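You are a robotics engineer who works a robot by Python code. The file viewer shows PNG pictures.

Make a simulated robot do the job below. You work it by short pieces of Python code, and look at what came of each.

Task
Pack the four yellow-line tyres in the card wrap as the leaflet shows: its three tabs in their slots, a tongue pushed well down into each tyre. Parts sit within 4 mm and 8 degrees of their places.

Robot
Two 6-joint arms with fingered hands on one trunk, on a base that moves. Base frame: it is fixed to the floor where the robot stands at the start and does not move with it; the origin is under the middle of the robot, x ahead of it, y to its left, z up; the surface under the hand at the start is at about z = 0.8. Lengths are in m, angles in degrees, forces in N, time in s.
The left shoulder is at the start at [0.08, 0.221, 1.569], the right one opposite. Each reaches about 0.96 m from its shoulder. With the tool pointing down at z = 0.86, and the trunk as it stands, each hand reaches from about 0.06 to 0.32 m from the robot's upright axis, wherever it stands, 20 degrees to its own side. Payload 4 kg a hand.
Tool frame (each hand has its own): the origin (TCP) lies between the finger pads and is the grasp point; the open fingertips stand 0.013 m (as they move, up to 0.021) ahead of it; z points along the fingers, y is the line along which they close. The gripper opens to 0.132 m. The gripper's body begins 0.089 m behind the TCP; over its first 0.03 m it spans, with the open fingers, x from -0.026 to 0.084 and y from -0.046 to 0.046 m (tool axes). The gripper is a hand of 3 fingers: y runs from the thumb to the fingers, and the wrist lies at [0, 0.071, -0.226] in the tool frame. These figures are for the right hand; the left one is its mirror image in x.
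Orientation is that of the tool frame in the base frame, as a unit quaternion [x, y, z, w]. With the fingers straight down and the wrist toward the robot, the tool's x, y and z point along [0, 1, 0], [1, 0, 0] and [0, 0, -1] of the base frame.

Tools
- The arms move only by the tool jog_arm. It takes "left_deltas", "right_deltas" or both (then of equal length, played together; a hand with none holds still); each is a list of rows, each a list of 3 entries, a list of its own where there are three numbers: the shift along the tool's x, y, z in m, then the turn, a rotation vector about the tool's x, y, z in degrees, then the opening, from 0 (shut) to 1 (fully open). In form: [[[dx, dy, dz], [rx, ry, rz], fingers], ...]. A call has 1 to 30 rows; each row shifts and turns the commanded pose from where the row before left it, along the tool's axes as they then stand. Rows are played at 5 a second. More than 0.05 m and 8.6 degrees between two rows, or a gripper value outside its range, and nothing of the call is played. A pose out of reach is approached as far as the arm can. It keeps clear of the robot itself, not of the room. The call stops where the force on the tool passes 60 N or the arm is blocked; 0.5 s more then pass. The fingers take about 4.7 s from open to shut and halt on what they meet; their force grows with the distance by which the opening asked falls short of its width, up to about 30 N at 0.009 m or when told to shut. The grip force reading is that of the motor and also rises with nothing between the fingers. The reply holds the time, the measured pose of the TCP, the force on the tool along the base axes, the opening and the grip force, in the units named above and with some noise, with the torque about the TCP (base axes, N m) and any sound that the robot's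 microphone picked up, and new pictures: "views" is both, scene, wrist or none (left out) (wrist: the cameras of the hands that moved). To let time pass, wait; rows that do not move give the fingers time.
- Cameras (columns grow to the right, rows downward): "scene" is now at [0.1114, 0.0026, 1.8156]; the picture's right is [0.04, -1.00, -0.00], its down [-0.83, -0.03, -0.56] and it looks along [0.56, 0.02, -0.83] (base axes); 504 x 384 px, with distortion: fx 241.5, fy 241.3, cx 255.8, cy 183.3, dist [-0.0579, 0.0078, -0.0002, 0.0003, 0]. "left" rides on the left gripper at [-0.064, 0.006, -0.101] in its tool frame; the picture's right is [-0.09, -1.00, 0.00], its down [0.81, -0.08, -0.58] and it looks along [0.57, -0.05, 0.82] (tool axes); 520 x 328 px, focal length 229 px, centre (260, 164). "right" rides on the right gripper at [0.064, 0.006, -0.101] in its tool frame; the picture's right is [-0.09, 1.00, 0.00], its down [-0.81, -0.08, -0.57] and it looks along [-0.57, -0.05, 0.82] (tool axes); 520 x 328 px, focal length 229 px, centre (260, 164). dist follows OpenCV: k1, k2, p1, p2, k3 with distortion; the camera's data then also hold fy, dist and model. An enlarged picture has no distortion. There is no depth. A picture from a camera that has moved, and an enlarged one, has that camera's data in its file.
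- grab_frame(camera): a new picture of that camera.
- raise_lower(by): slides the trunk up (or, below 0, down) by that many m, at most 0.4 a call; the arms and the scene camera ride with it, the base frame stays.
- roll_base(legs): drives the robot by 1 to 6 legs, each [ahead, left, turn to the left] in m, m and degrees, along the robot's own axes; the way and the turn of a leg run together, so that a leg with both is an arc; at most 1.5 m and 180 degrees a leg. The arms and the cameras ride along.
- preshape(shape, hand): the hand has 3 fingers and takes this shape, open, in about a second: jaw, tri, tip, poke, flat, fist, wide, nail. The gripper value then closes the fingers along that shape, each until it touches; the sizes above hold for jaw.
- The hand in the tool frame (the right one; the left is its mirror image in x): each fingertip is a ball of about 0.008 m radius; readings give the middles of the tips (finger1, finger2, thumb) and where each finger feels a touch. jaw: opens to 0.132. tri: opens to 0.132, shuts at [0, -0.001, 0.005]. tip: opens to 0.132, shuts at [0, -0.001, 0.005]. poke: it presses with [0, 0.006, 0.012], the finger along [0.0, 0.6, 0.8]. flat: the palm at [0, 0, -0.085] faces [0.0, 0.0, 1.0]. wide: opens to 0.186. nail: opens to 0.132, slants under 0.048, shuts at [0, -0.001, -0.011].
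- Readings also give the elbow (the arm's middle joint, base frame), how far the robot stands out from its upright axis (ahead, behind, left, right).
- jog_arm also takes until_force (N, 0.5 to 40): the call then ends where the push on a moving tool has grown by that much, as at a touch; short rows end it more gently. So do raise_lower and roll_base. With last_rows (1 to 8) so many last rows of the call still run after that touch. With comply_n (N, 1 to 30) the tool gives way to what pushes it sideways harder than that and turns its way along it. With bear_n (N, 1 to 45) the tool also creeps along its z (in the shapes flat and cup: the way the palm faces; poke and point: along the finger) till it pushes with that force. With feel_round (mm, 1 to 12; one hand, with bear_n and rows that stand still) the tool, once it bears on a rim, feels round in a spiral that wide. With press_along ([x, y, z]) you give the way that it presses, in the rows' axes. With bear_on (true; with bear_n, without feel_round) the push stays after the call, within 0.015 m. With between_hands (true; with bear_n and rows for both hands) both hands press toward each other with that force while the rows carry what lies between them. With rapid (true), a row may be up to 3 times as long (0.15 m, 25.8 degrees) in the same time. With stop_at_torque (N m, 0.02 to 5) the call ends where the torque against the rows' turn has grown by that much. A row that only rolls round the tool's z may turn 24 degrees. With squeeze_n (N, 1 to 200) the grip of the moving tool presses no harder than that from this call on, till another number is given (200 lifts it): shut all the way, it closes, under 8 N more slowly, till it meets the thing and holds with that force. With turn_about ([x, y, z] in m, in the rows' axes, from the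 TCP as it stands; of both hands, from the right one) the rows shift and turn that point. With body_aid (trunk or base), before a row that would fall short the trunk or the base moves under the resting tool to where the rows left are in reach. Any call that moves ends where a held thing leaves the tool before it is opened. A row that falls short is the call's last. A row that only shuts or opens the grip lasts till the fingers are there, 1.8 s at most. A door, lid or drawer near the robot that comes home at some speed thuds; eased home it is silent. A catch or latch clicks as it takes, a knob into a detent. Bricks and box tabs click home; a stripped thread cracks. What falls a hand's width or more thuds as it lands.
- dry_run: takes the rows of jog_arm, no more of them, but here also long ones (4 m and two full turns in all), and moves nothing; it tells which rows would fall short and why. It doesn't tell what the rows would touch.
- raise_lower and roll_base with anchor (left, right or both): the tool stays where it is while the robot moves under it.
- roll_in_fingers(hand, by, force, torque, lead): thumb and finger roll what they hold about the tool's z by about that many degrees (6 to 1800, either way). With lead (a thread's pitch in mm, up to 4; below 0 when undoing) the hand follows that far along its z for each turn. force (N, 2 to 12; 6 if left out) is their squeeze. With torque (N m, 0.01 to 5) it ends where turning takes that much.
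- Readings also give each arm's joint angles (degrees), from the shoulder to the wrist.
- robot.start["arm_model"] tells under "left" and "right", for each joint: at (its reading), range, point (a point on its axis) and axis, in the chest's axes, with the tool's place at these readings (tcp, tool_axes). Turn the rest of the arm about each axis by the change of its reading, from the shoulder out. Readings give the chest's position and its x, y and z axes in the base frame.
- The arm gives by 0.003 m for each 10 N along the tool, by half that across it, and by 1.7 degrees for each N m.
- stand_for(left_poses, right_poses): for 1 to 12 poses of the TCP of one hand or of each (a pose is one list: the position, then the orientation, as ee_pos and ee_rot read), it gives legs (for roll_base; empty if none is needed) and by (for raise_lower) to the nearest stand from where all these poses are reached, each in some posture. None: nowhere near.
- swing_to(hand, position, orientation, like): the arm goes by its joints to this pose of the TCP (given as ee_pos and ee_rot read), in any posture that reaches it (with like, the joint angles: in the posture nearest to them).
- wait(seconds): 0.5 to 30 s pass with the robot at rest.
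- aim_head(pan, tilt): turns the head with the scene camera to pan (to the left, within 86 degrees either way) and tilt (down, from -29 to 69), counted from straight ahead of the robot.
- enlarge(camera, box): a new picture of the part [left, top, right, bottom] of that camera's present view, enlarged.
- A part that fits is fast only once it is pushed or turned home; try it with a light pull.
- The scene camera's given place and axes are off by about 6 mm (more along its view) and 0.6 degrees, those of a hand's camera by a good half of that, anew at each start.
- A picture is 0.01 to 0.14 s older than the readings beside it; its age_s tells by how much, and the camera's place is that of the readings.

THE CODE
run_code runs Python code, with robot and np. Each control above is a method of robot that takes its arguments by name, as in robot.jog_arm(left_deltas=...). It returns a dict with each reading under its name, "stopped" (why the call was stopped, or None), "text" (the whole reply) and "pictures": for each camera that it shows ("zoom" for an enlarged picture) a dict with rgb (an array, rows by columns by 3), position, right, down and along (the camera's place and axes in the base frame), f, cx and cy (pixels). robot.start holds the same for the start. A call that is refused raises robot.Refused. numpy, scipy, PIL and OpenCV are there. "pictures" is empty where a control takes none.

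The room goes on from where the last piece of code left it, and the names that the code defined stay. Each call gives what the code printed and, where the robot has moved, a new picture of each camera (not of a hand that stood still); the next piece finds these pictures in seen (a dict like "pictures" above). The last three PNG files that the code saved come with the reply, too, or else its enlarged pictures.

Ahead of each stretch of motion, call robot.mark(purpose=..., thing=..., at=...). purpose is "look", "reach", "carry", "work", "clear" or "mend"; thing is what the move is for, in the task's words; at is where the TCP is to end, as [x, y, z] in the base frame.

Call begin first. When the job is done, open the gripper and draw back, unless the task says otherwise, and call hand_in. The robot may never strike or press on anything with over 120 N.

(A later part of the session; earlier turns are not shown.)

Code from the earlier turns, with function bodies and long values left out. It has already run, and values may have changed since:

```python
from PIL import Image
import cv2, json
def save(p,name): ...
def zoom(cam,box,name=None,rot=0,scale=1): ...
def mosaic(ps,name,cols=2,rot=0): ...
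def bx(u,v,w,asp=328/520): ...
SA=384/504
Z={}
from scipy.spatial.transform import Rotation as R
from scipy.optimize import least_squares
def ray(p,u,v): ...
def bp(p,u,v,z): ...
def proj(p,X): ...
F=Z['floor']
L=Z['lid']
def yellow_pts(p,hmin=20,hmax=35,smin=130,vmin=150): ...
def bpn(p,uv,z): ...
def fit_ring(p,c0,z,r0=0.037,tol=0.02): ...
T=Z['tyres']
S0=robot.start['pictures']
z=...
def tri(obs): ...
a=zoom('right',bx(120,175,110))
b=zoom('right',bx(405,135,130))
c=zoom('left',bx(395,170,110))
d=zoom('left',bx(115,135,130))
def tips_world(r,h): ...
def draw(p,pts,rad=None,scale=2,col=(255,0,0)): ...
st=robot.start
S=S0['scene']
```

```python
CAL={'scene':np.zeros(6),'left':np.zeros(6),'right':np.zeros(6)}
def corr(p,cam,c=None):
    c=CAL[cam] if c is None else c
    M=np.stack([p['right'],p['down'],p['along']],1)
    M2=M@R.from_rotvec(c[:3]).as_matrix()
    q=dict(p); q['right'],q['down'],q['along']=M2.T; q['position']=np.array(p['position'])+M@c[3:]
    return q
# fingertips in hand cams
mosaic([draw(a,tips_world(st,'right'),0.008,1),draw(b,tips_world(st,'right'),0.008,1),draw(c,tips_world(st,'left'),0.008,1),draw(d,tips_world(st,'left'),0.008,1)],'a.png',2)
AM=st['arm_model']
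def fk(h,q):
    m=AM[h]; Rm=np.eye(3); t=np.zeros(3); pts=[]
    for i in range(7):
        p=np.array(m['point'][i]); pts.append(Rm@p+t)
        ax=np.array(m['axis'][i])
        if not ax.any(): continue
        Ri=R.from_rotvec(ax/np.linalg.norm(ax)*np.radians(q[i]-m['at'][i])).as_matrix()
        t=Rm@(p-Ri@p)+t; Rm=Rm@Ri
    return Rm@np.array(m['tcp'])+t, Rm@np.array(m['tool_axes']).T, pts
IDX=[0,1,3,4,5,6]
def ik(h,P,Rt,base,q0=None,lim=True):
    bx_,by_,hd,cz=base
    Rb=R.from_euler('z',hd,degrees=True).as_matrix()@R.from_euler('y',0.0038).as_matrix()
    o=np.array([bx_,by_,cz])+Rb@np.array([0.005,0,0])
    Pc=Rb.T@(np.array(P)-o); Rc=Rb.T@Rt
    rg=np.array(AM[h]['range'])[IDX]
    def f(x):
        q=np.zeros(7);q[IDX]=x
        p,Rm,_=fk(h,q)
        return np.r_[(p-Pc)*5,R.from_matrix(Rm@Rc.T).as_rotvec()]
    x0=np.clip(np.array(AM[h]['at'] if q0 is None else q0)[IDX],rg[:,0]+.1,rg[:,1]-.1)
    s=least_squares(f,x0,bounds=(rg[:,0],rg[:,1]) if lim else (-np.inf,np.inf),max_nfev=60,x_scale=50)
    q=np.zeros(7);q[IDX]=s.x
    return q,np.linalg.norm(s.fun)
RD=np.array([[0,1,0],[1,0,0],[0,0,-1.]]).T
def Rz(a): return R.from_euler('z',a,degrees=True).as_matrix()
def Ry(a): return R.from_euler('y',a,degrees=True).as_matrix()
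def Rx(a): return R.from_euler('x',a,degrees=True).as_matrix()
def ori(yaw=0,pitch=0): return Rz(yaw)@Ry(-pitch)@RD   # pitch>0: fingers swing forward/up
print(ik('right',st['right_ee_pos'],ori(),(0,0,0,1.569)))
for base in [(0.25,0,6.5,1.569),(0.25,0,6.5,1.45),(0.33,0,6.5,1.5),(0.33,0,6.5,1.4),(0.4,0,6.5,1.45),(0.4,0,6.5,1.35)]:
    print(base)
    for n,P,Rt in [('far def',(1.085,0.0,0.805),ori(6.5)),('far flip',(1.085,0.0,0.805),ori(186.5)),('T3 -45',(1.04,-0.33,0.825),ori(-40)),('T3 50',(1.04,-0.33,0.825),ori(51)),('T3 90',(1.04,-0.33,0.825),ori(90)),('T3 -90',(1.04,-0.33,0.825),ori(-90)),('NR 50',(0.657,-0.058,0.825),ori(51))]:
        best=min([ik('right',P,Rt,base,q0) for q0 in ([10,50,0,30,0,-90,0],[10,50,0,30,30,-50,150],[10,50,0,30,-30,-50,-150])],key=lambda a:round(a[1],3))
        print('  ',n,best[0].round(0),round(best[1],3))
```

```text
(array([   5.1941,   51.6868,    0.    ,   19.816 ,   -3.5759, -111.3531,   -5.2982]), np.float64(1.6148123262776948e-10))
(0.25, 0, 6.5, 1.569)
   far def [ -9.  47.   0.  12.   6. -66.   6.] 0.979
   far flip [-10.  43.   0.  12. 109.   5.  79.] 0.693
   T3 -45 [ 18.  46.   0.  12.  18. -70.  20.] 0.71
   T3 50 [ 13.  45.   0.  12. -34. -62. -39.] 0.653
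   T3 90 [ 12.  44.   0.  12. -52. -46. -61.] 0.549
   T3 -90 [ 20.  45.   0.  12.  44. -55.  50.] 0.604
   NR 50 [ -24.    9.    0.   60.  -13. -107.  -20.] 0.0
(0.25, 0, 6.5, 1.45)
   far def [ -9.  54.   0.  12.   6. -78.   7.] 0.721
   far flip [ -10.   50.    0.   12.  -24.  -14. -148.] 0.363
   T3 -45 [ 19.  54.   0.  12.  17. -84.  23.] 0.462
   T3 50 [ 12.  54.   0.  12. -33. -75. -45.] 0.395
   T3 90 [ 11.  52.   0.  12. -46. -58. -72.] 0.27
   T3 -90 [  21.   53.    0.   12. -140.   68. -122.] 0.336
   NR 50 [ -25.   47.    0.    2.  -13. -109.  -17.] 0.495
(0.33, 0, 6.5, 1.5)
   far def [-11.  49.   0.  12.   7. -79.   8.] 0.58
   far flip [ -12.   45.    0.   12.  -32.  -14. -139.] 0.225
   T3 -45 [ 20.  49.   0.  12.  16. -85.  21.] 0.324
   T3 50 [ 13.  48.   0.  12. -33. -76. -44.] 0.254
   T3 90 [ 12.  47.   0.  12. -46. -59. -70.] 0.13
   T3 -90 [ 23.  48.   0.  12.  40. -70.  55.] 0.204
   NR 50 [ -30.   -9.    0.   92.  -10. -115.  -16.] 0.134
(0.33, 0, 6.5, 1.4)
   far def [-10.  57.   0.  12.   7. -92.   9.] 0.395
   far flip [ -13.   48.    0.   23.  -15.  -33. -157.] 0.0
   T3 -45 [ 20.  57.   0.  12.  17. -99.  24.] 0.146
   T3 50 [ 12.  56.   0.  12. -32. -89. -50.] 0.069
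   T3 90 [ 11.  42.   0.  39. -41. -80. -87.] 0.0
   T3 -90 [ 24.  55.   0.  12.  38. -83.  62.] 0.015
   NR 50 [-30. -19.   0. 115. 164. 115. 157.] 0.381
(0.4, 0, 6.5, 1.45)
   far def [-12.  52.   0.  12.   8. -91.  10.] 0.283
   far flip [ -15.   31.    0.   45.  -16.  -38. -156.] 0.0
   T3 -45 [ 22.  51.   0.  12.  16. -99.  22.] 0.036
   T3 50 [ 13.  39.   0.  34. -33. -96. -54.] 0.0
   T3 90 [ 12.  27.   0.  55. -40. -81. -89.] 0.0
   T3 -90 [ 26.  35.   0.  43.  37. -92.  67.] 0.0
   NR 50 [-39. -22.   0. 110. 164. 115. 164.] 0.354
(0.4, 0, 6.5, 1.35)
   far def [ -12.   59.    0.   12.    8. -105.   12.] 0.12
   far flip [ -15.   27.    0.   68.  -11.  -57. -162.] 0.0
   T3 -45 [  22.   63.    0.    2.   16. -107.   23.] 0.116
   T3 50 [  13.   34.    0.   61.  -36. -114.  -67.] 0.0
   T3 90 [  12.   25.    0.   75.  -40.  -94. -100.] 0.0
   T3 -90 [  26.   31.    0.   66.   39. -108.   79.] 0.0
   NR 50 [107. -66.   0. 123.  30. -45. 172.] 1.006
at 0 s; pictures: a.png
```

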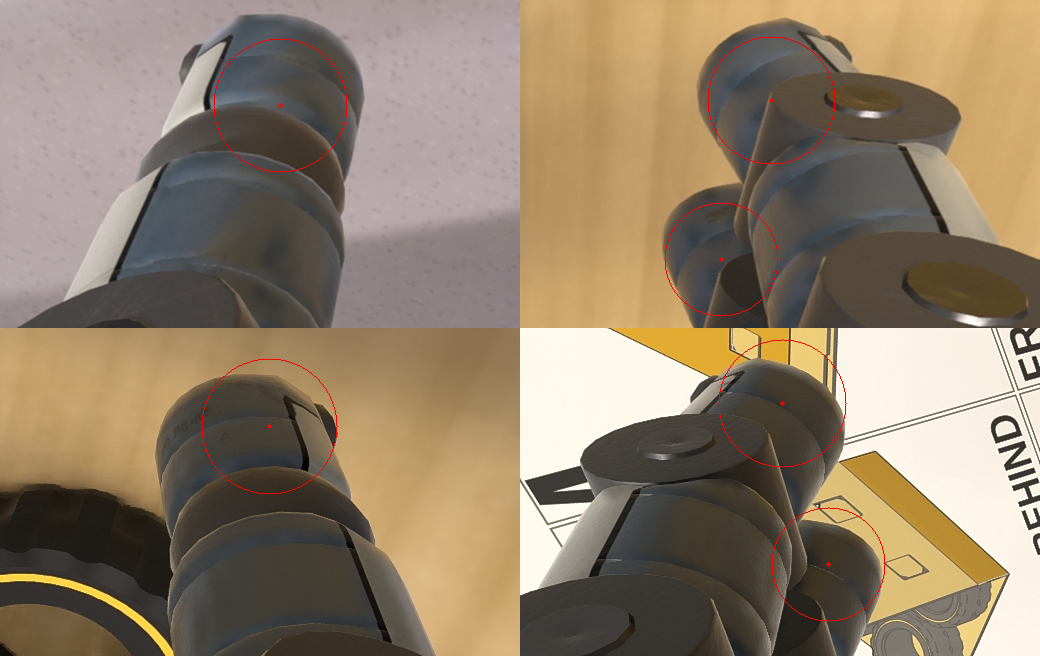

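```python
from scipy.spatial.transform import Slerp
from scipy.interpolate import PchipInterpolator
last=dict(st)
GRIP={'left':1.0,'right':1.0}
def upd(r):
    global last
    last={**last,**{k:v for k,v in r.items()}}
    return r
def pose(h): return np.array(last[h+'_ee_pos']),R.from_quat(last[h+'_ee_rot']).as_matrix()
def base_now():
    x,y,hd=last['robot x, y, heading']; return (x,y,hd,last['chest position'][2])
def path(h,wps,step=0.035,rstep=7.5,n=None,start=None,g0=None,ease=True):
    # wps: list of (pos,R or None,grip or None): smooth path through them
    p0,R0=pose(h) if start is None else start
    P=[p0];Rs=[R0];G=[GRIP[h] if g0 is None else g0]
    for p,Rm,g in wps:
        P.append(np.array(p,float));Rs.append(Rs[-1] if Rm is None else Rm);G.append(G[-1] if g is None else g)
    P=np.array(P);rot=R.from_matrix(np.array(Rs))
    seg=[max(np.linalg.norm(P[i+1]-P[i])/step,np.degrees((rot[i].inv()*rot[i+1]).magnitude())/rstep,abs(G[i+1]-G[i])/0.045,0.3) for i in range(len(P)-1)]
    s=np.r_[0,np.cumsum(seg)]
    if n is None: n=int(np.ceil(s[-1]))+(2 if ease else 0)
    w=np.ones(n)
    if ease and n>=4: w[0]=w[-1]=0.35;w[1]=w[-2]=0.75
    t=np.clip(np.cumsum(w)/w.sum()*s[-1],0,s[-1])
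    return list(zip(PchipInterpolator(s,P)(t),Slerp(s,rot)(t).as_matrix(),np.interp(t,s,G)))
def rows_of(h,tr,start=None):
    p,Rm=pose(h) if start is None else start; out=[]
    for p2,R2,g in tr:
        out.append([[float(x) for x in Rm.T@(p2-p)],[float(x) for x in R.from_matrix(Rm.T@R2).as_rotvec(degrees=True)],float(np.clip(g,0,1))]); p,Rm=p2,R2
    return out
def brief(r,hs=('left','right')):
    print('t',r.get('time_s'),'stopped:',r['stopped'],{k:v for k,v in r.items() if 'sound' in k or 'heard' in k})
    for h in hs:
        print(' ',h,{k[len(h)+1:]:v for k,v in r.items() if k.startswith(h+'_') and k[len(h)+1:] not in('elbow','shape','fingertips')})
def run(left=None,right=None,dry=False,show=True,**kw):
    a={}
    if left is not None: a['left_deltas']=rows_of('left',left)
    if right is not None: a['right_deltas']=rows_of('right',right)
    n=max(len(v) for v in a.values())
    for v in a.values():
        while len(v)<n: v.append([[0,0,0],[0,0,0],v[-1][2]])
    if dry:
        assert n<=30,n
        r=robot.dry_run(**a); print(n,'rows:',r['text']); return r
    for i in range(0,n,30):
        r=upd(robot.jog_arm(**{k:v[i:i+30] for k,v in a.items()},**kw))
        if r['stopped']: break
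    for k,v in a.items(): GRIP[k.split('_')[0]]=v[-1][2]
    if show: brief(r,[k.split('_')[0] for k in a])
    return r
def simq(h,tr,base=None,q0=None,every=3):
    q=last[h+'_joint angles'] if q0 is None else q0; base=base or base_now()
    for i,(p,Rm,g) in enumerate(tr):
        q,e=ik(h,p,Rm,base,q)
        if i%every==0 or i==len(tr)-1 or e>1e-3: print('  ',i,p.round(3),q.round(0),round(e,3))
    return q
YR,YL=141.5,-128.5
tl=path('left',[((0.663,0.397,1.05),ori(YL),0.92)],n=22); tr=path('right',[((0.702,-0.244,1.05),ori(YR),0.92)],n=22)
run(tl,tr,dry=True)
ql=simq('left',tl); qr=simq('right',tr)
for cz in (1.43,1.40):
  for bxx in (0,0.33,0.37):
    B=(bxx,0.0,0,cz);print(B)
    for n,h,P,y in [('T4','left',(0.663,0.397),YL),('NL','left',(0.645,0.044),YL),('FL','left',(0.745,0.055),YL),('T1','right',(0.702,-0.244),YR),('NR','right',(0.657,-0.058),YR),('FR','right',(0.757,-0.047),YR),('FL','right',(0.745,0.055),YR),('T2','right',(0.873,-0.236),YR),('T3','right',(1.035,-0.33),YR)]:
        q,e=ik(h,(*P,0.83),ori(y),B,ql if h=='left' else qr); print('   ',n,h,q.round(0),round(e,3))
```

```text
22 rows: every row is in reach
left fingertips at the last pose, as now bent (base frame): [[0.607, 0.347, 1.046], [0.625, 0.332, 1.046], [0.709, 0.457, 1.047]]
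right fingertips at the last pose, as now bent (base frame): [[0.634, -0.207, 1.048], [0.648, -0.188, 1.048], [0.758, -0.29, 1.049]]
   0 [0.726 0.223 1.039] [   0.   38.    0.   55.   -1. -104.   -3.] 0.0
   3 [0.718 0.247 1.041] [   2.   37.    0.   56.  -10. -105.  -22.] 0.0
   6 [0.708 0.273 1.042] [   4.   37.    0.   57.  -18. -103.  -44.] 0.0
   9 [0.698 0.3   1.044] [  5.  36.   0.  59. -25. -98. -64.] 0.0
   12 [0.689 0.326 1.046] [  7.  34.   0.  62. -30. -91. -84.] 0.0
   15 [0.679 0.352 1.047] [   9.   32.    0.   65.  -31.  -82. -103.] 0.0
   18 [0.67  0.379 1.049] [  11.   30.    0.   69.  -29.  -74. -123.] 0.0
   21 [0.663 0.397 1.05 ] [  13.   28.    0.   72.  -26.  -69. -138.] 0.0
   0 [ 0.637 -0.277  0.997] [   5.   52.    0.   20.   -5. -111.   -7.] 0.0
   3 [ 0.646 -0.273  1.005] [   2.   51.    0.   23.  -16. -111.  -25.] 0.0
   6 [ 0.656 -0.268  1.013] [  -0.   47.    0.   32.  -27. -109.  -44.] 0.0
   9 [ 0.666 -0.263  1.02 ] [  -2.   42.    0.   42.  -36. -103.  -64.] 0.0
   12 [ 0.675 -0.258  1.028] [ -3.  38.   0.  51. -40. -95. -83.] 0.0
   15 [ 0.685 -0.253  1.036] [  -4.   35.    0.   59.  -39.  -85. -101.] 0.0
   18 [ 0.695 -0.248  1.044] [  -3.   32.    0.   65.  -34.  -74. -121.] 0.0
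   21 [ 0.702 -0.244  1.05 ] [  -2.   30.    0.   68.  -27.  -68. -136.] 0.0
(0, 0.0, 0, 1.43)
    T4 left [  13.   29.    0.   56.  -29.  -56. -131.] 0.0
    NL left [-24.  33.   0.  49. -40. -75. -96.] 0.0
    FL left [-19.  54.   0.  12. -46. -55. -85.] 0.138
    T1 right [  -2.   32.    0.   51.  -31.  -55. -128.] 0.0
    NR right [ -22.   31.    0.   53.  -37.  -67. -110.] 0.0
    FR right [-19.  54.   0.  12. -46. -46. -95.] 0.139
    FL right [-27.  54.   0.  12. -47. -49. -87.] 0.234
    T2 right [  -1.   55.    0.   12.  -48.  -29. -105.] 0.422
    T3 right [  5.  57.   0.  12. -62. -17. -95.] 1.056
(0.33, 0.0, 0, 1.43)
    T4 left [  30.  -21.    0.  116.  -16.  -58. -154.] 0.0
    NL left [ -50.  -12.    0.  109.  -40. -103.  -85.] 0.0
    FL left [-37.  -2.   0.  99. -40. -94. -95.] 0.0
    T1 right [  -5.  -22.    0.  116.  -29.  -66. -131.] 0.0
    NR right [-47. -15.   0. 111. -40. -92. -97.] 0.0
    FR right [ -37.   -3.    0.   99.  -39.  -86. -106.] 0.0
    FL right [-49.   7.   0.  89. -40. -92. -95.] 0.0
    T2 right [  -4.    4.    0.   92.  -28.  -67. -133.] 0.0
    T3 right [   7.   34.    0.   48.  -26.  -50. -137.] 0.0
(0.37, 0.0, 0, 1.43)
    T4 left [  35.  -27.    0.  119.  -13.  -54. -160.] 0.0
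    NL left [ -57.  -16.    0.  112.  -39. -106.  -79.] 0.0
    FL left [-41.  -7.   0. 104. -40. -97. -92.] 0.0
    T1 right [  -6.  -28.    0.  120.  -30.  -64. -129.] 0.0
    NR right [-54. -19.   0. 114. -40. -95. -92.] 0.0
    FR right [ -41.   -7.    0.  104.  -39.  -88. -103.] 0.0
    FL right [-53.   3.   0.  93. -40. -96. -93.] 0.0
    T2 right [  -4.   -2.    0.   98.  -28.  -68. -133.] 0.0
    T3 right [   7.   25.    0.   62.  -24.  -55. -140.] 0.0
(0, 0.0, 0, 1.4)
    T4 left [  13.   28.    0.   63.  -28.  -61. -134.] 0.0
    NL left [ -24.   32.    0.   57.  -39.  -80. -100.] 0.0
    FL left [-19.  56.   0.  12. -45. -58. -88.] 0.084
    T1 right [  -2.   31.    0.   58.  -29.  -60. -131.] 0.0
    NR right [ -22.   30.    0.   60.  -36.  -71. -114.] 0.0
    FR right [-19.  56.   0.  12. -44. -50. -99.] 0.084
    FL right [-27.  56.   0.  12. -45. -52. -90.] 0.179
    T2 right [  -2.   57.    0.   12.  -44.  -32. -109.] 0.363
    T3 right [  5.  59.   0.  12. -57. -18. -99.] 0.996
(0.33, 0.0, 0, 1.4)
    T4 left [  30.  -21.    0.  121.  -16.  -62. -156.] 0.0
    NL left [ -50.  -12.    0.  113.  -41. -106.  -88.] 0.0
    FL left [-37.  -2.   0. 104. -40. -98. -99.] 0.0
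    T1 right [  -5.  -22.    0.  121.  -28.  -70. -134.] 0.0
    NR right [ -47.  -15.    0.  116.  -40.  -96. -100.] 0.0
    FR right [ -37.   -2.    0.  104.  -38.  -90. -109.] 0.0
    FL right [-49.   7.   0.  93. -40. -96. -99.] 0.0
    T2 right [  -4.    4.    0.   96.  -27.  -71. -135.] 0.0
    T3 right [   7.   33.    0.   56.  -24.  -55. -140.] 0.0
(0.37, 0.0, 0, 1.4)
    T4 left [  35.  -27.    0.  124.  -12.  -59. -161.] 0.0
    NL left [ -57.  -16.    0.  117.  -40. -110.  -83.] 0.0
    FL left [ -41.   -7.    0.  109.  -41. -101.  -95.] 0.0
    T1 right [  -6.  -28.    0.  125.  -29.  -69. -132.] 0.0
    NR right [-54. -19.   0. 119. -41. -99. -95.] 0.0
    FR right [ -41.   -7.    0.  109.  -39.  -92. -106.] 0.0
    FL right [-53.   3.   0.  98. -41. -99. -96.] 0.0
    T2 right [  -4.   -2.    0.  103.  -27.  -72. -135.] 0.0
    T3 right [   7.   25.    0.   68.  -23.  -60. -143.] 0.0
at 0 s; pictures: scene
```

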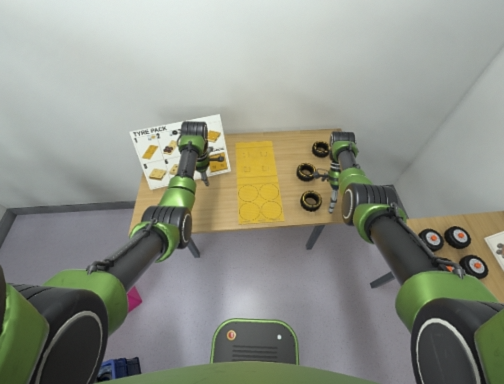

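```python
robot.mark(purpose='reach',thing='the two nearest yellow-line tyres',at=[0.702,-0.244,0.83])
r=run(tl,tr,views='both'); V1=r['pictures']; R1=dict(last)
r=upd(robot.raise_lower(by=-0.14)); brief(r); print(base_now()); print(r['text'])
```

```text
t 5.6 stopped: None {}
  left {'ee_pos': [0.6635, 0.3993, 1.0504], 'ee_rot': [0.944, -0.33, 0.0, 0.002], 'contact_force': [-0.8, 0.1, 0.0], 'ft_torque': [-0.01, -0.04, 0.0], 'finger_gap': 0.1221, 'gripper_force': 0.0, 'joint angles': [12.9, 27.4, 0.0, 72.9, -25.4, -69.0, -138.9]}
  right {'ee_pos': [0.6981, -0.2439, 1.0533], 'ee_rot': [-0.434, 0.901, -0.001, -0.002], 'contact_force': [0.1, 0.2, -0.1], 'ft_torque': [0.03, -0.03, 0.05], 'finger_gap': 0.123, 'gripper_force': 0.0, 'joint angles': [-2.3, 29.3, 0.0, 70.5, -26.9, -69.4, -136.5]}
t 7.9 stopped: None {}
  left {'ee_pos': [0.664, 0.3984, 0.9102], 'ee_rot': [0.944, -0.33, 0.0, 0.001], 'contact_force': [0.9, -0.3, 0.2], 'ft_torque': [0.02, 0.01, -0.01], 'finger_gap': 0.1221, 'gripper_force': 0.1, 'joint angles': [12.8, 27.5, 0.0, 72.9, -25.4, -69.0, -138.8]}
  right {'ee_pos': [0.7005, -0.2431, 0.9138], 'ee_rot': [-0.434, 0.901, -0.001, -0.002], 'contact_force': [-0.8, -0.7, 0.1], 'ft_torque': [0.02, 0.01, 0.02], 'finger_gap': 0.123, 'gripper_force': 0.1, 'joint angles': [-2.3, 29.4, 0.0, 70.4, -26.9, -69.5, -136.5]}
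(0.0007, -0.0013, 0.1, 1.4291)
time_s: 7.9
left_ee_pos: [0.664, 0.3984, 0.9102]
left_ee_rot: [0.944, -0.33, 0.0, 0.001]
left_contact_force: [0.9, -0.3, 0.2]
left_ft_torque: [0.02, 0.01, -0.01]
left_finger_gap: 0.1221
left_gripper_force: 0.1
left_shape: jaw
left_fingertips: [[-0.0116, 0.0683, 0.005], [0.0124, 0.0693, 0.0048], [0.0003, -0.0699, 0.004]]
left_joint angles: [12.8, 27.5, 0.0, 72.9, -25.4, -69.0, -138.8]
left_elbow: [0.2819, 0.2688, 1.1145]
right_ee_pos: [0.7005, -0.2431, 0.9138]
right_ee_rot: [-0.434, 0.901, -0.001, -0.002]
right_contact_force: [-0.8, -0.7, 0.1]
right_ft_torque: [0.02, 0.01, 0.02]
right_finger_gap: 0.123
right_gripper_force: 0.1
right_shape: jaw
right_fingertips: [[0.0114, 0.0683, 0.0058], [-0.0117, 0.0684, 0.0065], [-0.0002, -0.0698, 0.0042]]
right_joint angles: [-2.3, 29.4, 0.0, 70.4, -26.9, -69.5, -136.5]
right_elbow: [0.2994, -0.213, 1.1226]
trunk travel left (down, up): [-0.682, 0.158]
robot x, y, heading: [0.0007, -0.0013, 0.1]
stands out: [0.768, 0.29, 0.467, 0.314]
chest position: [0.0038, 0.0007, 1.4291]
chest axes: [[1.0, 0.0, -0.0031], [0.0, 1.0, -0.0004], [0.0031, 0.0004, 1.0]]
head pan, tilt: [2.2, 55.8]
at 8 s; pictures: scene, right, left
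```

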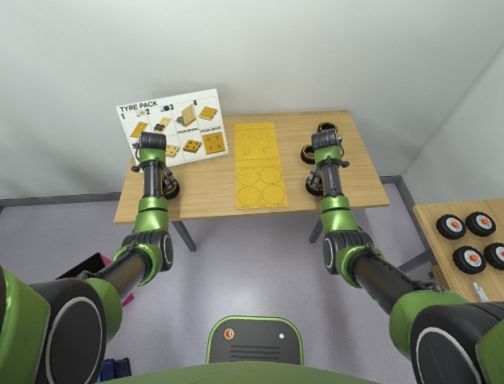

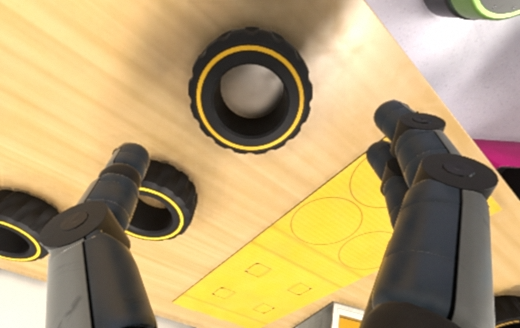

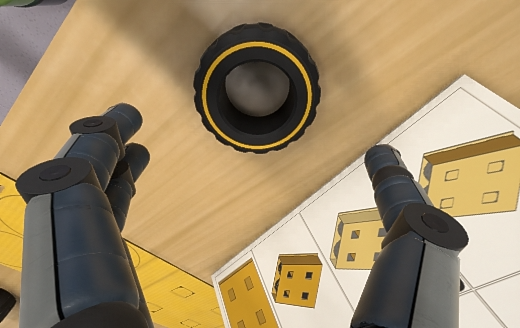

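```python
V2={k:dict(v) for k,v in seen.items()}; R2=dict(last)
Z['leaf']=zoom('scene',[110,82,234,176],'a.png',scale=2)
zoom('scene',bx(195,118,84,SA),'b.png',scale=2)
Z['r2']=zoom('right',bx(251,90,210)); Z['l2']=zoom('left',bx(257,90,220))
Z['card2']=zoom('scene',bx(260,166,120,SA)); Z['floor2']=zoom('scene',bx(261,185,84,SA)); Z['lid2']=zoom('scene',bx(256,146,84,SA))
mosaic([V1['right'],V1['left'],Z['r2'],Z['l2']],'c.png',2)
def ring_px(p,c0,z=0.845,nmax=60,**kw):
    uv=yellow_pts(p,hmin=15,smin=120,vmin=120); P=bpn(p,uv,z)[:,:2]
    c=np.array(c0[:2],float);r=0.039
    for t in (0.02,0.008,0.004):
        m=np.abs(np.linalg.norm(P-c,axis=1)-r)<t
        if m.sum()<15: return None,None
        s=least_squares(lambda x:np.linalg.norm(P[m]-x[:2],axis=1)-x[2],[*c,r],loss='soft_l1',f_scale=0.001); c=s.x[:2];r=s.x[2]
    ang=np.arctan2(*(P[m]-c).T); b=((ang+np.pi)/(2*np.pi)*36).astype(int)
    cnt=np.bincount(b,minlength=37)
    pts=np.array([uv[m][b==i].mean(0) for i in range(36) if cnt[i]>=0.5*np.median(cnt[cnt>0])])
    return pts,np.r_[c,r,len(pts)]
TY={'T1':(0.702,-0.244),'T2':(0.873,-0.236),'T3':(1.035,-0.33),'T4':(0.663,0.397)}
OBS=[]
for cam,p,ts in [('right',S0['right'],['T1','T2']),('right',V1['right'],['T1','T2','T3']),('right',Z['r2'],['T1']),('right',V2['right'],['T2']),('left',Z['lt'],['T4']),('left',V1['left'],['T4']),('left',Z['l2'],['T4']),('scene',Z['tyres'],['T1','T2','T3'])]:
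    for t in ts:
        pts,f=ring_px(p,TY[t]); print(cam,t,p['position'],f)
        if pts is not None and len(pts)>14: OBS.append((cam,p,t,pts))
```

```text
right T1 [ 0.644  -0.212   1.0975] [ 0.7027 -0.2441  0.0396 26.    ]
right T2 [ 0.644  -0.212   1.0975] [ 0.8739 -0.2357  0.0394 13.    ]
right T1 [ 0.6565 -0.2871  1.1549] [ 0.706  -0.2479  0.0397 36.    ]
right T2 [ 0.6565 -0.2871  1.1549] [ 0.8779 -0.2392  0.0396 24.    ]
right T3 [ 0.6565 -0.2871  1.1549] [ 1.0431 -0.3356  0.0398 14.    ]
right T1 [ 0.6555 -0.2868  1.0141] [ 0.7043 -0.2472  0.039  36.    ]
right T2 [ 0.6555 -0.2868  1.0141] [ 0.8723 -0.2391  0.0384 14.    ]
left T4 [0.6849 0.1571 1.1316] [ 0.6633  0.3975  0.0397 33.    ]
left T4 [0.6108 0.4357 1.1522] [ 0.66    0.3992  0.0398 36.    ]
left T4 [0.6109 0.4338 1.0118] [ 0.6604  0.3984  0.0392 36.    ]
scene T1 [0.1114 0.0026 1.8156] [ 0.6886 -0.2353  0.0394 36.    ]
scene T2 [0.1114 0.0026 1.8156] [ 0.8584 -0.2257  0.0392 33.    ]
scene T3 [0.1114 0.0026 1.8156] [ 1.0203 -0.3207  0.0391 36.    ]
at 8 s; pictures: a.png, b.png, c.png
```

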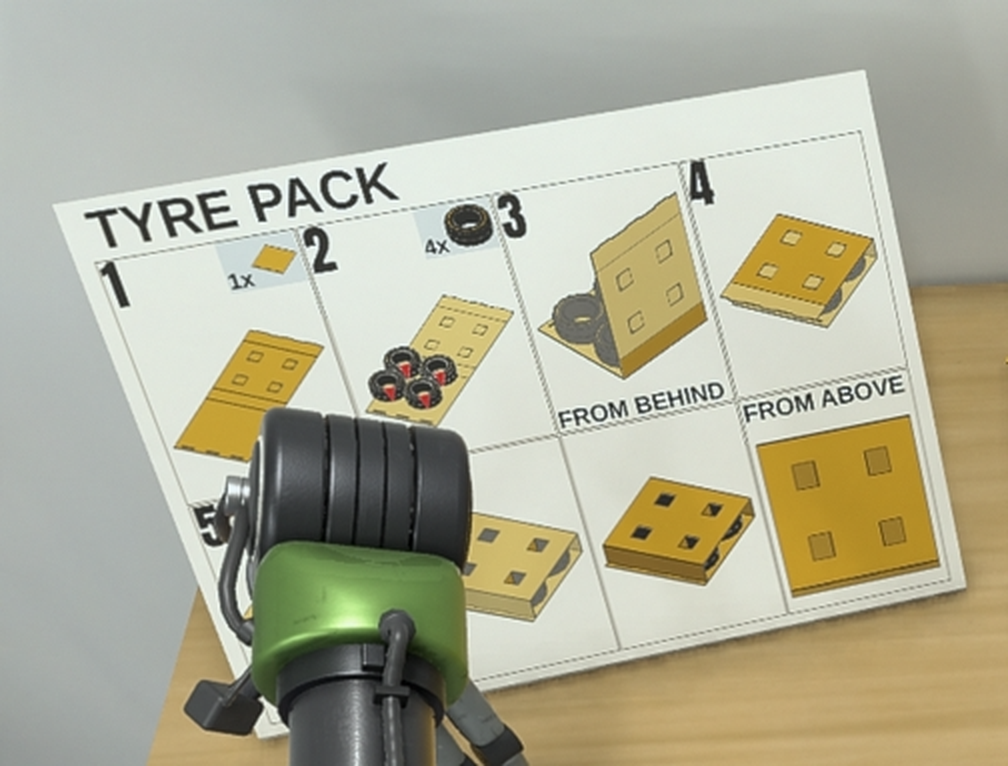

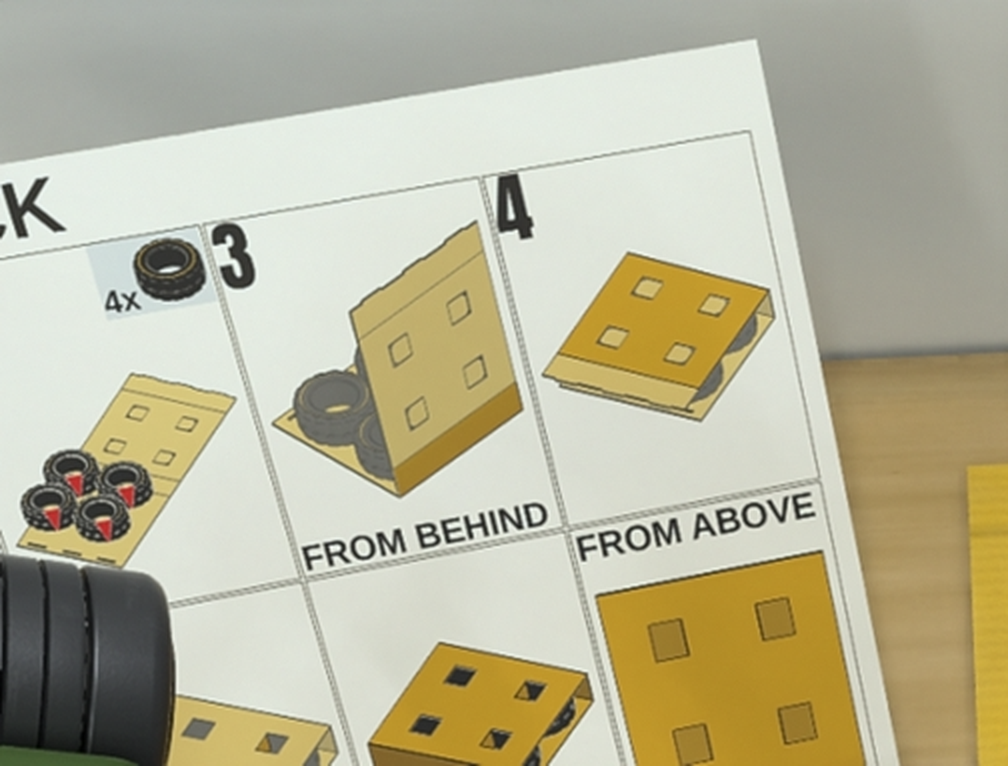

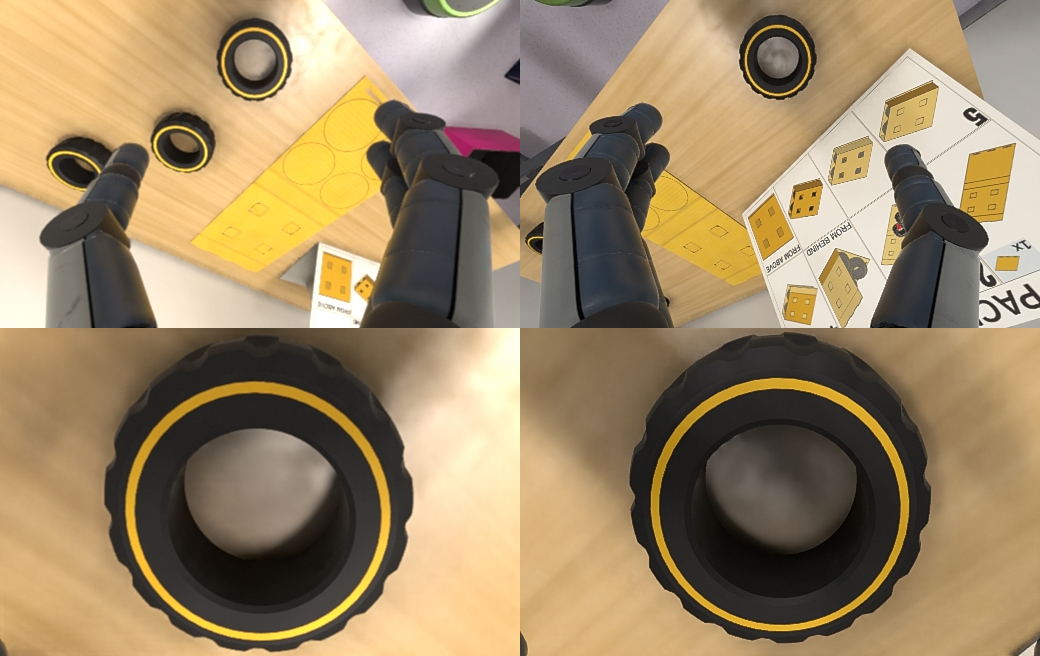

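```python
PT=[('scene',Z['rh'],tips_world(st,'right')[0],(391/2,199/2)),('scene',Z['rh'],tips_world(st,'right')[1],(458/2,202/2)),('scene',Z['rh'],tips_world(st,'right')[2],(482/2,568/2)),('scene',Z['lh'],tips_world(st,'left')[2],(498/2,588/2))]
cams=['scene','left','right']; tn=list(TY)
def unpack(x): return {c:x[6*i:6*i+6] for i,c in enumerate(cams)},{t:x[18+2*i:20+2*i] for i,t in enumerate(tn)},x[26],x[27]
def res(x):
    C,Tc,z,rr=unpack(x); out=[]
    for cam,p,t,pts in OBS:
        P=bpn(corr(p,cam,C[cam]),pts,z)[:,:2]; out+=list((np.linalg.norm(P-Tc[t],axis=1)-rr)/0.002)
    for cam,p,X,uv in PT: out+=list((proj(corr(p,cam,C[cam]),X)[0]-uv)/3)
    for c in cams:
        k=1 if c=='scene' else .55
        out+=list(C[c][:3]/(k*0.0105))+list(C[c][3:]/(k*0.005))
    return np.array(out)
x0=np.r_[np.zeros(18),np.ravel([TY[t] for t in tn]),0.845,0.039]
s=least_squares(res,x0,x_scale=0.01); C,Tc,ztop,rr=unpack(s.x)
for c in cams: print(c,np.degrees(C[c][:3]),C[c][3:]); CAL[c]=C[c].copy()
print(Tc,ztop,rr,np.sqrt(np.mean(s.fun**2)))
for cam,p,t,pts in OBS: print(cam,t,ring_px(corr(p,cam),TY[t],ztop)[1])
def circ(c,r,z,n=48): 
    a=np.linspace(0,2*np.pi,n,endpoint=False); return np.stack([c[0]+r*np.cos(a),c[1]+r*np.sin(a),np.full(n,z)],1)
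p=corr(Z['r2'],'right'); c=ring_px(p,TY['T1'],ztop)[1]
draw(p,np.r_[circ(c,0.048,ztop-0.008),circ(c,0.048,ztop-0.032),circ(c,0.0275,ztop-0.002),circ(c,0.0275,ztop-0.038)]).save('a.png')
```

```text
scene [0.622  0.2631 0.0461] [ 0.0021 -0.0003 -0.0035]
left [-0.2449 -0.016  -0.1327] [ 0.0016 -0.0014  0.0003]
right [-0.0028  0.3144  0.24  ] [-0.0001  0.0005  0.    ]
{'T1': array([ 0.7052, -0.2455]), 'T2': array([ 0.8789, -0.237 ]), 'T3': array([ 1.0451, -0.3347]), 'T4': array([0.6617, 0.3994])} 0.8414682902406864 0.039992105604782405 0.16717685496282084
right T1 [ 0.7053 -0.2452  0.0403 26.    ]
right T1 [ 0.7055 -0.2457  0.0402 36.    ]
right T2 [ 0.8789 -0.237   0.04   24.    ]
right T1 [ 0.705  -0.2453  0.0399 36.    ]
left T4 [ 0.6617  0.3994  0.0401 34.    ]
left T4 [ 0.6615  0.3997  0.0401 36.    ]
left T4 [ 0.6618  0.3991  0.0399 36.    ]
scene T1 [ 0.7052 -0.2456  0.0401 36.    ]
scene T2 [ 0.8789 -0.237   0.04   33.    ]
scene T3 [ 1.0451 -0.3347  0.04   36.    ]
at 8 s; pictures: a.png
```

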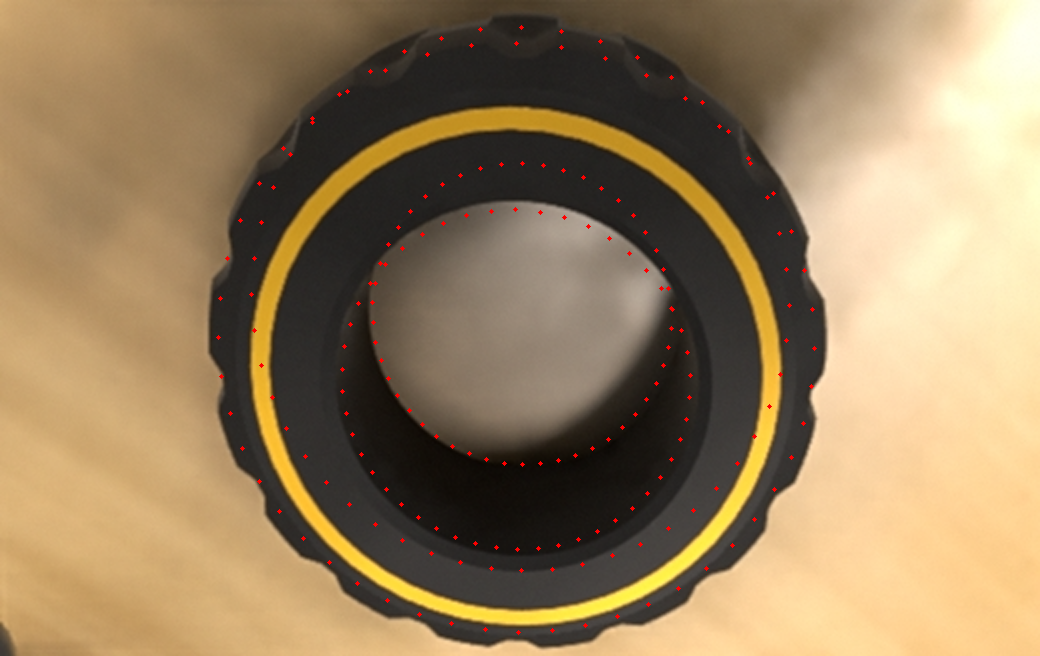

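```python
TY.update({k:tuple(v) for k,v in Tc.items()})
Fc=corr(F,'scene');Lc=corr(L,'scene'); z=0.804
K={}
for n,(u,v) in dict(nl=(239,661),nr=(783,624),s1a=(283,633),s1b=(378,627),s2a=(463,620),s2b=(557,614),s3a=(642,608),s3b=(735,602),c1l=(220,194),c1r=(711,164),c2l=(216,108),c2r=(698,80),te0=(0,730),te1=(1008,658)).items(): K[n]=bp(Fc,u/2,v/2,z)
for n,(u,v) in dict(fl=(260,155),fr=(693,133),c3l=(263,224),c3r=(703,200),t1a=(302,149),t1b=(365,146),t2a=(445,141),t2b=(507,138),t3a=(588,133),t3b=(650,130),g1a=(352,273),g1b=(419,325),g2a=(562,262),g2b=(633,314),g3a=(362,442),g3b=(434,498),g4a=(582,431),g4b=(657,486),tb0=(130,48),tb1=(1000,5),leaf=(206,495)).items(): K[n]=bp(Lc,u/2,v/2,z)
O=(K['c1l']+K['c1r'])/2; d_=(K['fl']+K['fr']-K['nl']-K['nr']); ANG=np.degrees(np.arctan2(d_[1],d_[0])); O[2]=0.801
def W(s,t,h=0): return O+Rz(ANG)@np.array([s,t,h],float)
def Cd(P): return (np.array(P)-O)@Rz(ANG)
print(O,ANG)
for k,v in K.items(): print(k,Cd(v)[:2],end='; ')
def ortho(p,h,s0,s1,t0,t1,res=0.0004):
    ss=np.arange(s1,s0,-res);tt=np.arange(t1,t0,-res)
    T_,S_=np.meshgrid(tt,ss); X=O+np.stack([S_.ravel(),T_.ravel(),np.full(S_.size,h)],1)@Rz(ANG).T
    uv=proj(p,X).astype(np.float32)
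    return cv2.remap(p['rgb'],uv[:,0].reshape(S_.shape),uv[:,1].reshape(S_.shape),cv2.INTER_CUBIC),ss,tt
def gridim(im,ss,tt,stp=0.02):
    im=im.copy();res=ss[0]-ss[1]
    for s_ in np.arange(np.ceil(ss[-1]/stp),ss[0]/stp)*stp:
        y=int(round((ss[0]-s_)/res)); cv2.putText(im,'%d'%round(s_*1000),(0,y+4),0,0.35,(0,0,255))
        for t_ in np.arange(np.ceil(tt[-1]/stp),tt[0]/stp)*stp:
            x=int(round((tt[0]-t_)/res)); cv2.drawMarker(im,(x,y),(0,0,255),cv2.MARKER_CROSS,5)
    for t_ in np.arange(np.ceil(tt[-1]/stp),tt[0]/stp)*stp:
        cv2.putText(im,'%d'%round(t_*1000),(int((tt[0]-t_)/res)-8,10),0,0.35,(0,0,255))
    return Image.fromarray(im)
from scipy.ndimage import map_coordinates
def printed_ring(p,c0,z=0.804,r0=0.048,w=0.003):
    g=p['rgb'][...,:2].astype(float).mean(2); c=np.array(c0[:2],float); r=r0
    for it in range(3):
        pts=[]
        for a in np.linspace(0,2*np.pi,120,endpoint=False):
            rs=r+np.linspace(-w,w,41); X=np.stack([c[0]+rs*np.cos(a),c[1]+rs*np.sin(a),np.full(41,z)],1); uv=proj(p,X)
            if uv.min()<1 or uv[:,0].max()>g.shape[1]-2 or uv[:,1].max()>g.shape[0]-2: continue
            v=map_coordinates(g,[uv[:,1],uv[:,0]],order=1); i=v.argmin()
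            if 3<i<37 and min(v[0],v[-1])>140 and min(v[0],v[-1])-v[i]>15: pts.append(X[i,:2])
        pts=np.array(pts)
        if len(pts)<20: return None
        s=least_squares(lambda x:np.linalg.norm(pts-x[:2],axis=1)-x[2],[*c,r],loss='cauchy',f_scale=0.0004); c=s.x[:2];r=s.x[2]
    return np.r_[c,r,len(pts)]
PL0={'FL':(-0.0525,0.052),'FR':(-0.0525,-0.052),'NL':(-0.1545,0.052),'NR':(-0.1545,-0.052)}
PL={}
print()
for k,v in PL0.items():
    for p in (Fc,corr(Z['floor2'],'scene'),corr(V1['right'],'right'),corr(V2['right'],'right')):
        f=printed_ring(p,W(*v))
        if f is not None: print(k,f,Cd([*f[:2],0.801])); PL.setdefault(k,f[:2])
mosaic([gridim(*ortho(corr(Z['floor2'],'scene'),0.003,-0.25,0.07,-0.125,0.125)),gridim(*ortho(corr(Z['lid2'],'scene'),0.003,0.0,0.32,-0.125,0.125))],'a.png')
```

```text
[0.8063 0.0116 0.801 ] 6.412617473585313
nl [-0.2173  0.1053]; nr [-0.2174 -0.1053]; s1a [-0.2068  0.0879]; s1b [-0.207   0.0512]; s2a [-0.2065  0.0181]; s2b [-0.2067 -0.0184]; s3a [-0.2066 -0.0516]; s3b [-0.2067 -0.088 ]; c1l [0.     0.1055]; c1r [-0.     -0.1055]; c2l [0.0454 0.1058]; c2r [ 0.045  -0.1056]; te0 [-0.2389  0.1964]; te1 [-0.2381 -0.1896]; fl [0.2975 0.1057]; fr [ 0.2968 -0.1057]; c3l [0.2521 0.1055]; c3r [ 0.2522 -0.1054]; t1a [0.3    0.0852]; t1b [0.2998 0.0546]; t2a [0.3003 0.0155]; t2b [ 0.3001 -0.0148]; t3a [ 0.3005 -0.0545]; t3b [ 0.3003 -0.0849]; g1a [0.2179 0.0647]; g1b [0.1835 0.0352]; g2a [ 0.2176 -0.0344]; g2b [ 0.1829 -0.0645]; g3a [0.1163 0.0649]; g3b [0.0823 0.0346]; g4a [ 0.1153 -0.0345]; g4b [ 0.0816 -0.0649]; tb0 [0.3758 0.1684]; tb1 [ 0.3746 -0.2711]; leaf [0.0914 0.1355]; 
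FL [  0.7491   0.0574   0.0482 120.    ] [-0.0517  0.052   0.    ]
FL [  0.7488   0.0572   0.0482 120.    ] [-0.052   0.0517  0.    ]
FR [  0.7607  -0.0455   0.0482 120.    ] [-0.0517 -0.0516  0.    ]
FR [  0.7603  -0.0457   0.0481 120.    ] [-0.0521 -0.0518  0.    ]
FR [ 0.7605 -0.0461  0.048  52.    ] [-0.0519 -0.0522  0.    ]
FR [ 0.76   -0.0477  0.0476 68.    ] [-0.0526 -0.0538  0.    ]
NL [  0.6482   0.046    0.0482 117.    ] [-0.1532  0.0519  0.    ]
NL [  0.6481   0.0457   0.0482 117.    ] [-0.1534  0.0516  0.    ]
NR [  0.6598  -0.0569   0.0482 118.    ] [-0.1533 -0.0516  0.    ]
NR [  0.6596  -0.0572   0.0481 117.    ] [-0.1534 -0.0519  0.    ]
NR [ 0.6598 -0.0569  0.0481 78.    ] [-0.1532 -0.0517  0.    ]
NR [ 0.6603 -0.0586  0.0475 43.    ] [-0.1529 -0.0534  0.    ]
at 8 s; pictures: a.png
```

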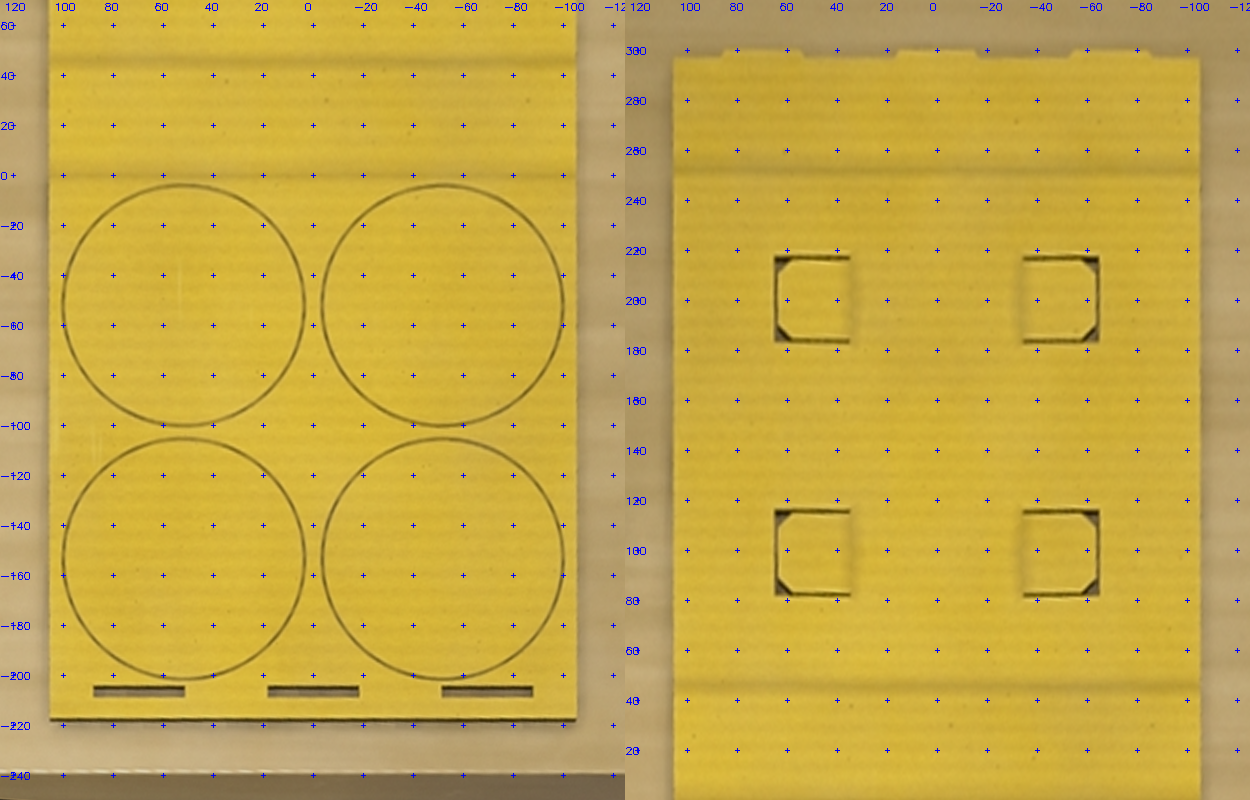

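```python
robot.mark(purpose='reach',thing='the two nearest yellow-line tyres',at=[*TY['T1'],0.828])
tl=path('left',[((*TY['T4'],0.87),ori(YL),0.9),((*TY['T4'],0.828),None,0.86)],n=7)
tr=path('right',[((*TY['T1'],0.87),ori(YR),0.9),((*TY['T1'],0.828),None,0.86)],n=7)
tl.append((tl[-1][0],tl[-1][1],0.0)); tr.append((tr[-1][0],tr[-1][1],0.0))
r=run(tl,tr,squeeze_n=12,views='wrist'); print(r['text'])
def held(h,p=None):
    P,Rm=pose(h); p=corr(p or robot.grab_frame(camera=h)['pictures'][h],h)
    return p
for h,t in (('left','T4'),('right','T1')):
    print(h,ring_px(corr(r['pictures'][h],h),TY[t],ztop)[1],pose(h)[0])
```

```text
t 12.0 stopped: None {}
  left {'ee_pos': [0.6611, 0.3992, 0.8298], 'ee_rot': [0.944, -0.33, 0.001, 0.001], 'contact_force': [-0.2, 0.1, 0.1], 'ft_torque': [-0.02, 0.02, -0.03], 'finger_gap': 0.0924, 'gripper_force': 12.4, 'touch': [[-0.0108, 0.0484, 0.0052], [0.0092, 0.0486, 0.0042], [-0.0005, -0.0516, 0.0025]], 'joint angles': [13.0, 27.7, 0.0, 59.1, -28.5, -56.7, -132.0]}
  right {'ee_pos': [0.7037, -0.2456, 0.8292], 'ee_rot': [-0.434, 0.901, 0.002, 0.001], 'contact_force': [0.3, 1.0, -0.3], 'ft_torque': [0.01, 0.02, -0.01], 'finger_gap': 0.0939, 'gripper_force': 11.9, 'touch': [[0.0104, 0.0483, 0.0051], [-0.0107, 0.0475, 0.0047], [-0.001, -0.0514, 0.0027]], 'joint angles': [-1.8, 31.4, 0.0, 52.8, -30.2, -55.2, -128.5]}
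time_s: 12.0
left_ee_pos: [0.6611, 0.3992, 0.8298]
left_ee_rot: [0.944, -0.33, 0.001, 0.001]
left_contact_force: [-0.2, 0.1, 0.1]
left_ft_torque: [-0.02, 0.02, -0.03]
left_finger_gap: 0.0924
left_gripper_force: 12.4
left_shape: jaw
left_fingertips: [[-0.0119, 0.0525, 0.0038], [0.0122, 0.0529, 0.006], [-0.0005, -0.057, 0.0033]]
left_touch: [[-0.0108, 0.0484, 0.0052], [0.0092, 0.0486, 0.0042], [-0.0005, -0.0516, 0.0025]]
left_joint angles: [13.0, 27.7, 0.0, 59.1, -28.5, -56.7, -132.0]
left_elbow: [0.2833, 0.2693, 1.1157]
right_ee_pos: [0.7037, -0.2456, 0.8292]
right_ee_rot: [-0.434, 0.901, 0.002, 0.001]
right_contact_force: [0.3, 1.0, -0.3]
right_ft_torque: [0.01, 0.02, -0.01]
right_finger_gap: 0.0939
right_gripper_force: 11.9
right_shape: jaw
right_fingertips: [[0.0122, 0.054, 0.005], [-0.0119, 0.0528, 0.0043], [0.0004, -0.0572, 0.0044]]
right_touch: [[0.0104, 0.0483, 0.0051], [-0.0107, 0.0475, 0.0047], [-0.001, -0.0514, 0.0027]]
right_joint angles: [-1.8, 31.4, 0.0, 52.8, -30.2, -55.2, -128.5]
right_elbow: [0.3082, -0.2144, 1.1302]
left joints allow a turn about the tool's z of: [30.0, -60.0]
right joints allow a turn about the tool's z of: [40.0, -30.0]
trunk travel left (down, up): [-0.682, 0.158]
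robot x, y, heading: [0.0007, -0.0013, 0.1]
stands out: [0.771, 0.29, 0.467, 0.318]
chest position: [0.0041, 0.0008, 1.429]
chest axes: [[1.0, 0.0, -0.0034], [0.0, 1.0, -0.0004], [0.0034, 0.0004, 1.0]]
head pan, tilt: [2.2, 55.8]
left [ 0.6627  0.4023  0.0405 36.    ] [0.6611 0.3992 0.8298]
right [ 0.7079 -0.2464  0.0406 36.    ] [ 0.7037 -0.2456  0.8292]
at 12 s; pictures: scene, right, left
```

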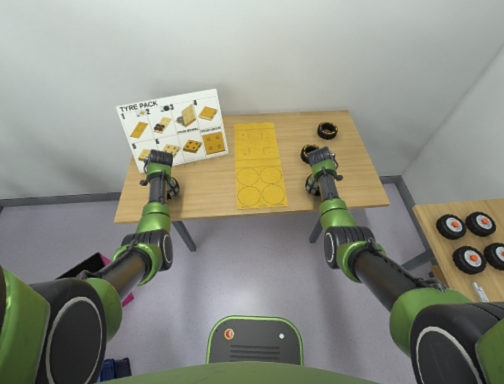

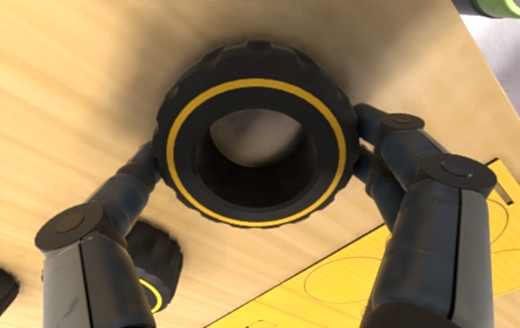

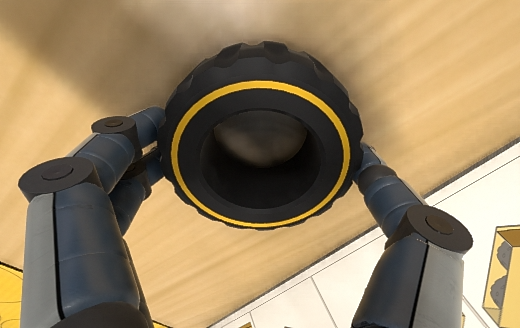

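```python
zoom('right',[200,240,360,328],'b.png',scale=2)
def tyre_fit(p,c0,z0,tilt=False):
    pts,f=ring_px(p,c0,z0)
    def rs(x): return np.linalg.norm(bpn(p,pts,x[2])[:,:2]-x[:2],axis=1)-0.04
    s=least_squares(rs,[f[0],f[1],z0],loss='cauchy',f_scale=0.0004)
    return s.x,np.std(s.fun),len(pts)
def inhand(h):
    P,Rm=pose(h); p=corr(zoom(h,bx(258,148,290)),h); x,e,n=tyre_fit(p,P,P[2]+0.013)
    print(h,'tyre top centre',x,'err',round(e,5),n,'in tool',Rm.T@(x-P)); return x,Rm.T@(x-P)
xl,ol=inhand('left'); xr,orr=inhand('right')
PL={'FL':W(-0.0518,0.0517)[:2],'FR':W(-0.0518,-0.0517)[:2],'NL':W(-0.1533,0.0517)[:2],'NR':W(-0.1533,-0.0517)[:2]}
g=PL['NR']-(ori(YR)@orr)[:2]
robot.mark(purpose='carry',thing='yellow-line tyre to the near right ring of the card wrap',at=[*g,0.832])
pl,pr=pose('left')[0],pose('right')[0]
tr=path('right',[(pr+[0,0.002,0.02],None,None),((*(pr[:2]+g)/2,0.868),None,None),((*g,0.848),ori(YR),None)],n=12)
tl=path('left',[(pl+[0,-0.002,0.02],None,None),((0.655,0.26,0.87),ori(YL),None)],n=12)
r=run(tl,tr,views='wrist')
xr,orr=inhand('right')
p=corr(r['pictures']['right'],'right')
for k in PL: 
    f=printed_ring(p,PL[k],w=0.004)
    if f is not None: print(k,f,f[:2]-PL[k])
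gridim(*ortho(p,0.003,-0.25,0.07,-0.125,0.125)).save('a.png')
```

```text
left tyre top centre [0.6622 0.4028 0.8425] err 5e-05 36 in tool [-0.0013 -0.0035 -0.0127]
right tyre top centre [ 0.7073 -0.2468  0.8426] err 3e-05 36 in tool [-0.0013 -0.0036 -0.0134]
t 14.8 stopped: None {}
  left {'ee_pos': [0.6546, 0.2599, 0.8663], 'ee_rot': [0.944, -0.33, 0.0, 0.001], 'contact_force': [-0.2, 0.4, -1.2], 'ft_torque': [0.01, -0.02, 0.01], 'finger_gap': 0.0924, 'gripper_force': 12.5, 'touch': [[-0.0106, 0.0478, 0.0054], [0.0087, 0.0479, 0.0052], [0.0009, -0.0509, 0.0024]], 'joint angles': [-1.8, 23.3, 0.0, 72.4, -32.8, -72.0, -122.9]}
  right {'ee_pos': [0.6553, -0.056, 0.8461], 'ee_rot': [-0.437, 0.899, -0.001, 0.003], 'contact_force': [-0.1, -0.4, -0.4], 'ft_torque': [0.01, 0.01, -0.01], 'finger_gap': 0.0941, 'gripper_force': 12.0, 'touch': [[0.0097, 0.0475, 0.0065], [-0.0105, 0.048, 0.0048], [-0.0015, -0.0502, 0.0039]], 'joint angles': [-21.9, 29.0, 0.0, 59.8, -36.4, -70.0, -112.8]}
right tyre top centre [ 0.6618 -0.0542  0.8593] err 8e-05 36 in tool [-0.0055 -0.0041 -0.0132]
FL [ 0.7503  0.0551  0.0476 70.    ] [ 0.0012 -0.002 ]
FR [ 0.762  -0.0458  0.0465 20.    ] [ 0.0015 -0.0002]
NL [ 0.6499  0.0441  0.0485 29.    ] [ 0.0017 -0.0017]
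at 15 s; pictures: scene, right, left, b.png, a.png
```

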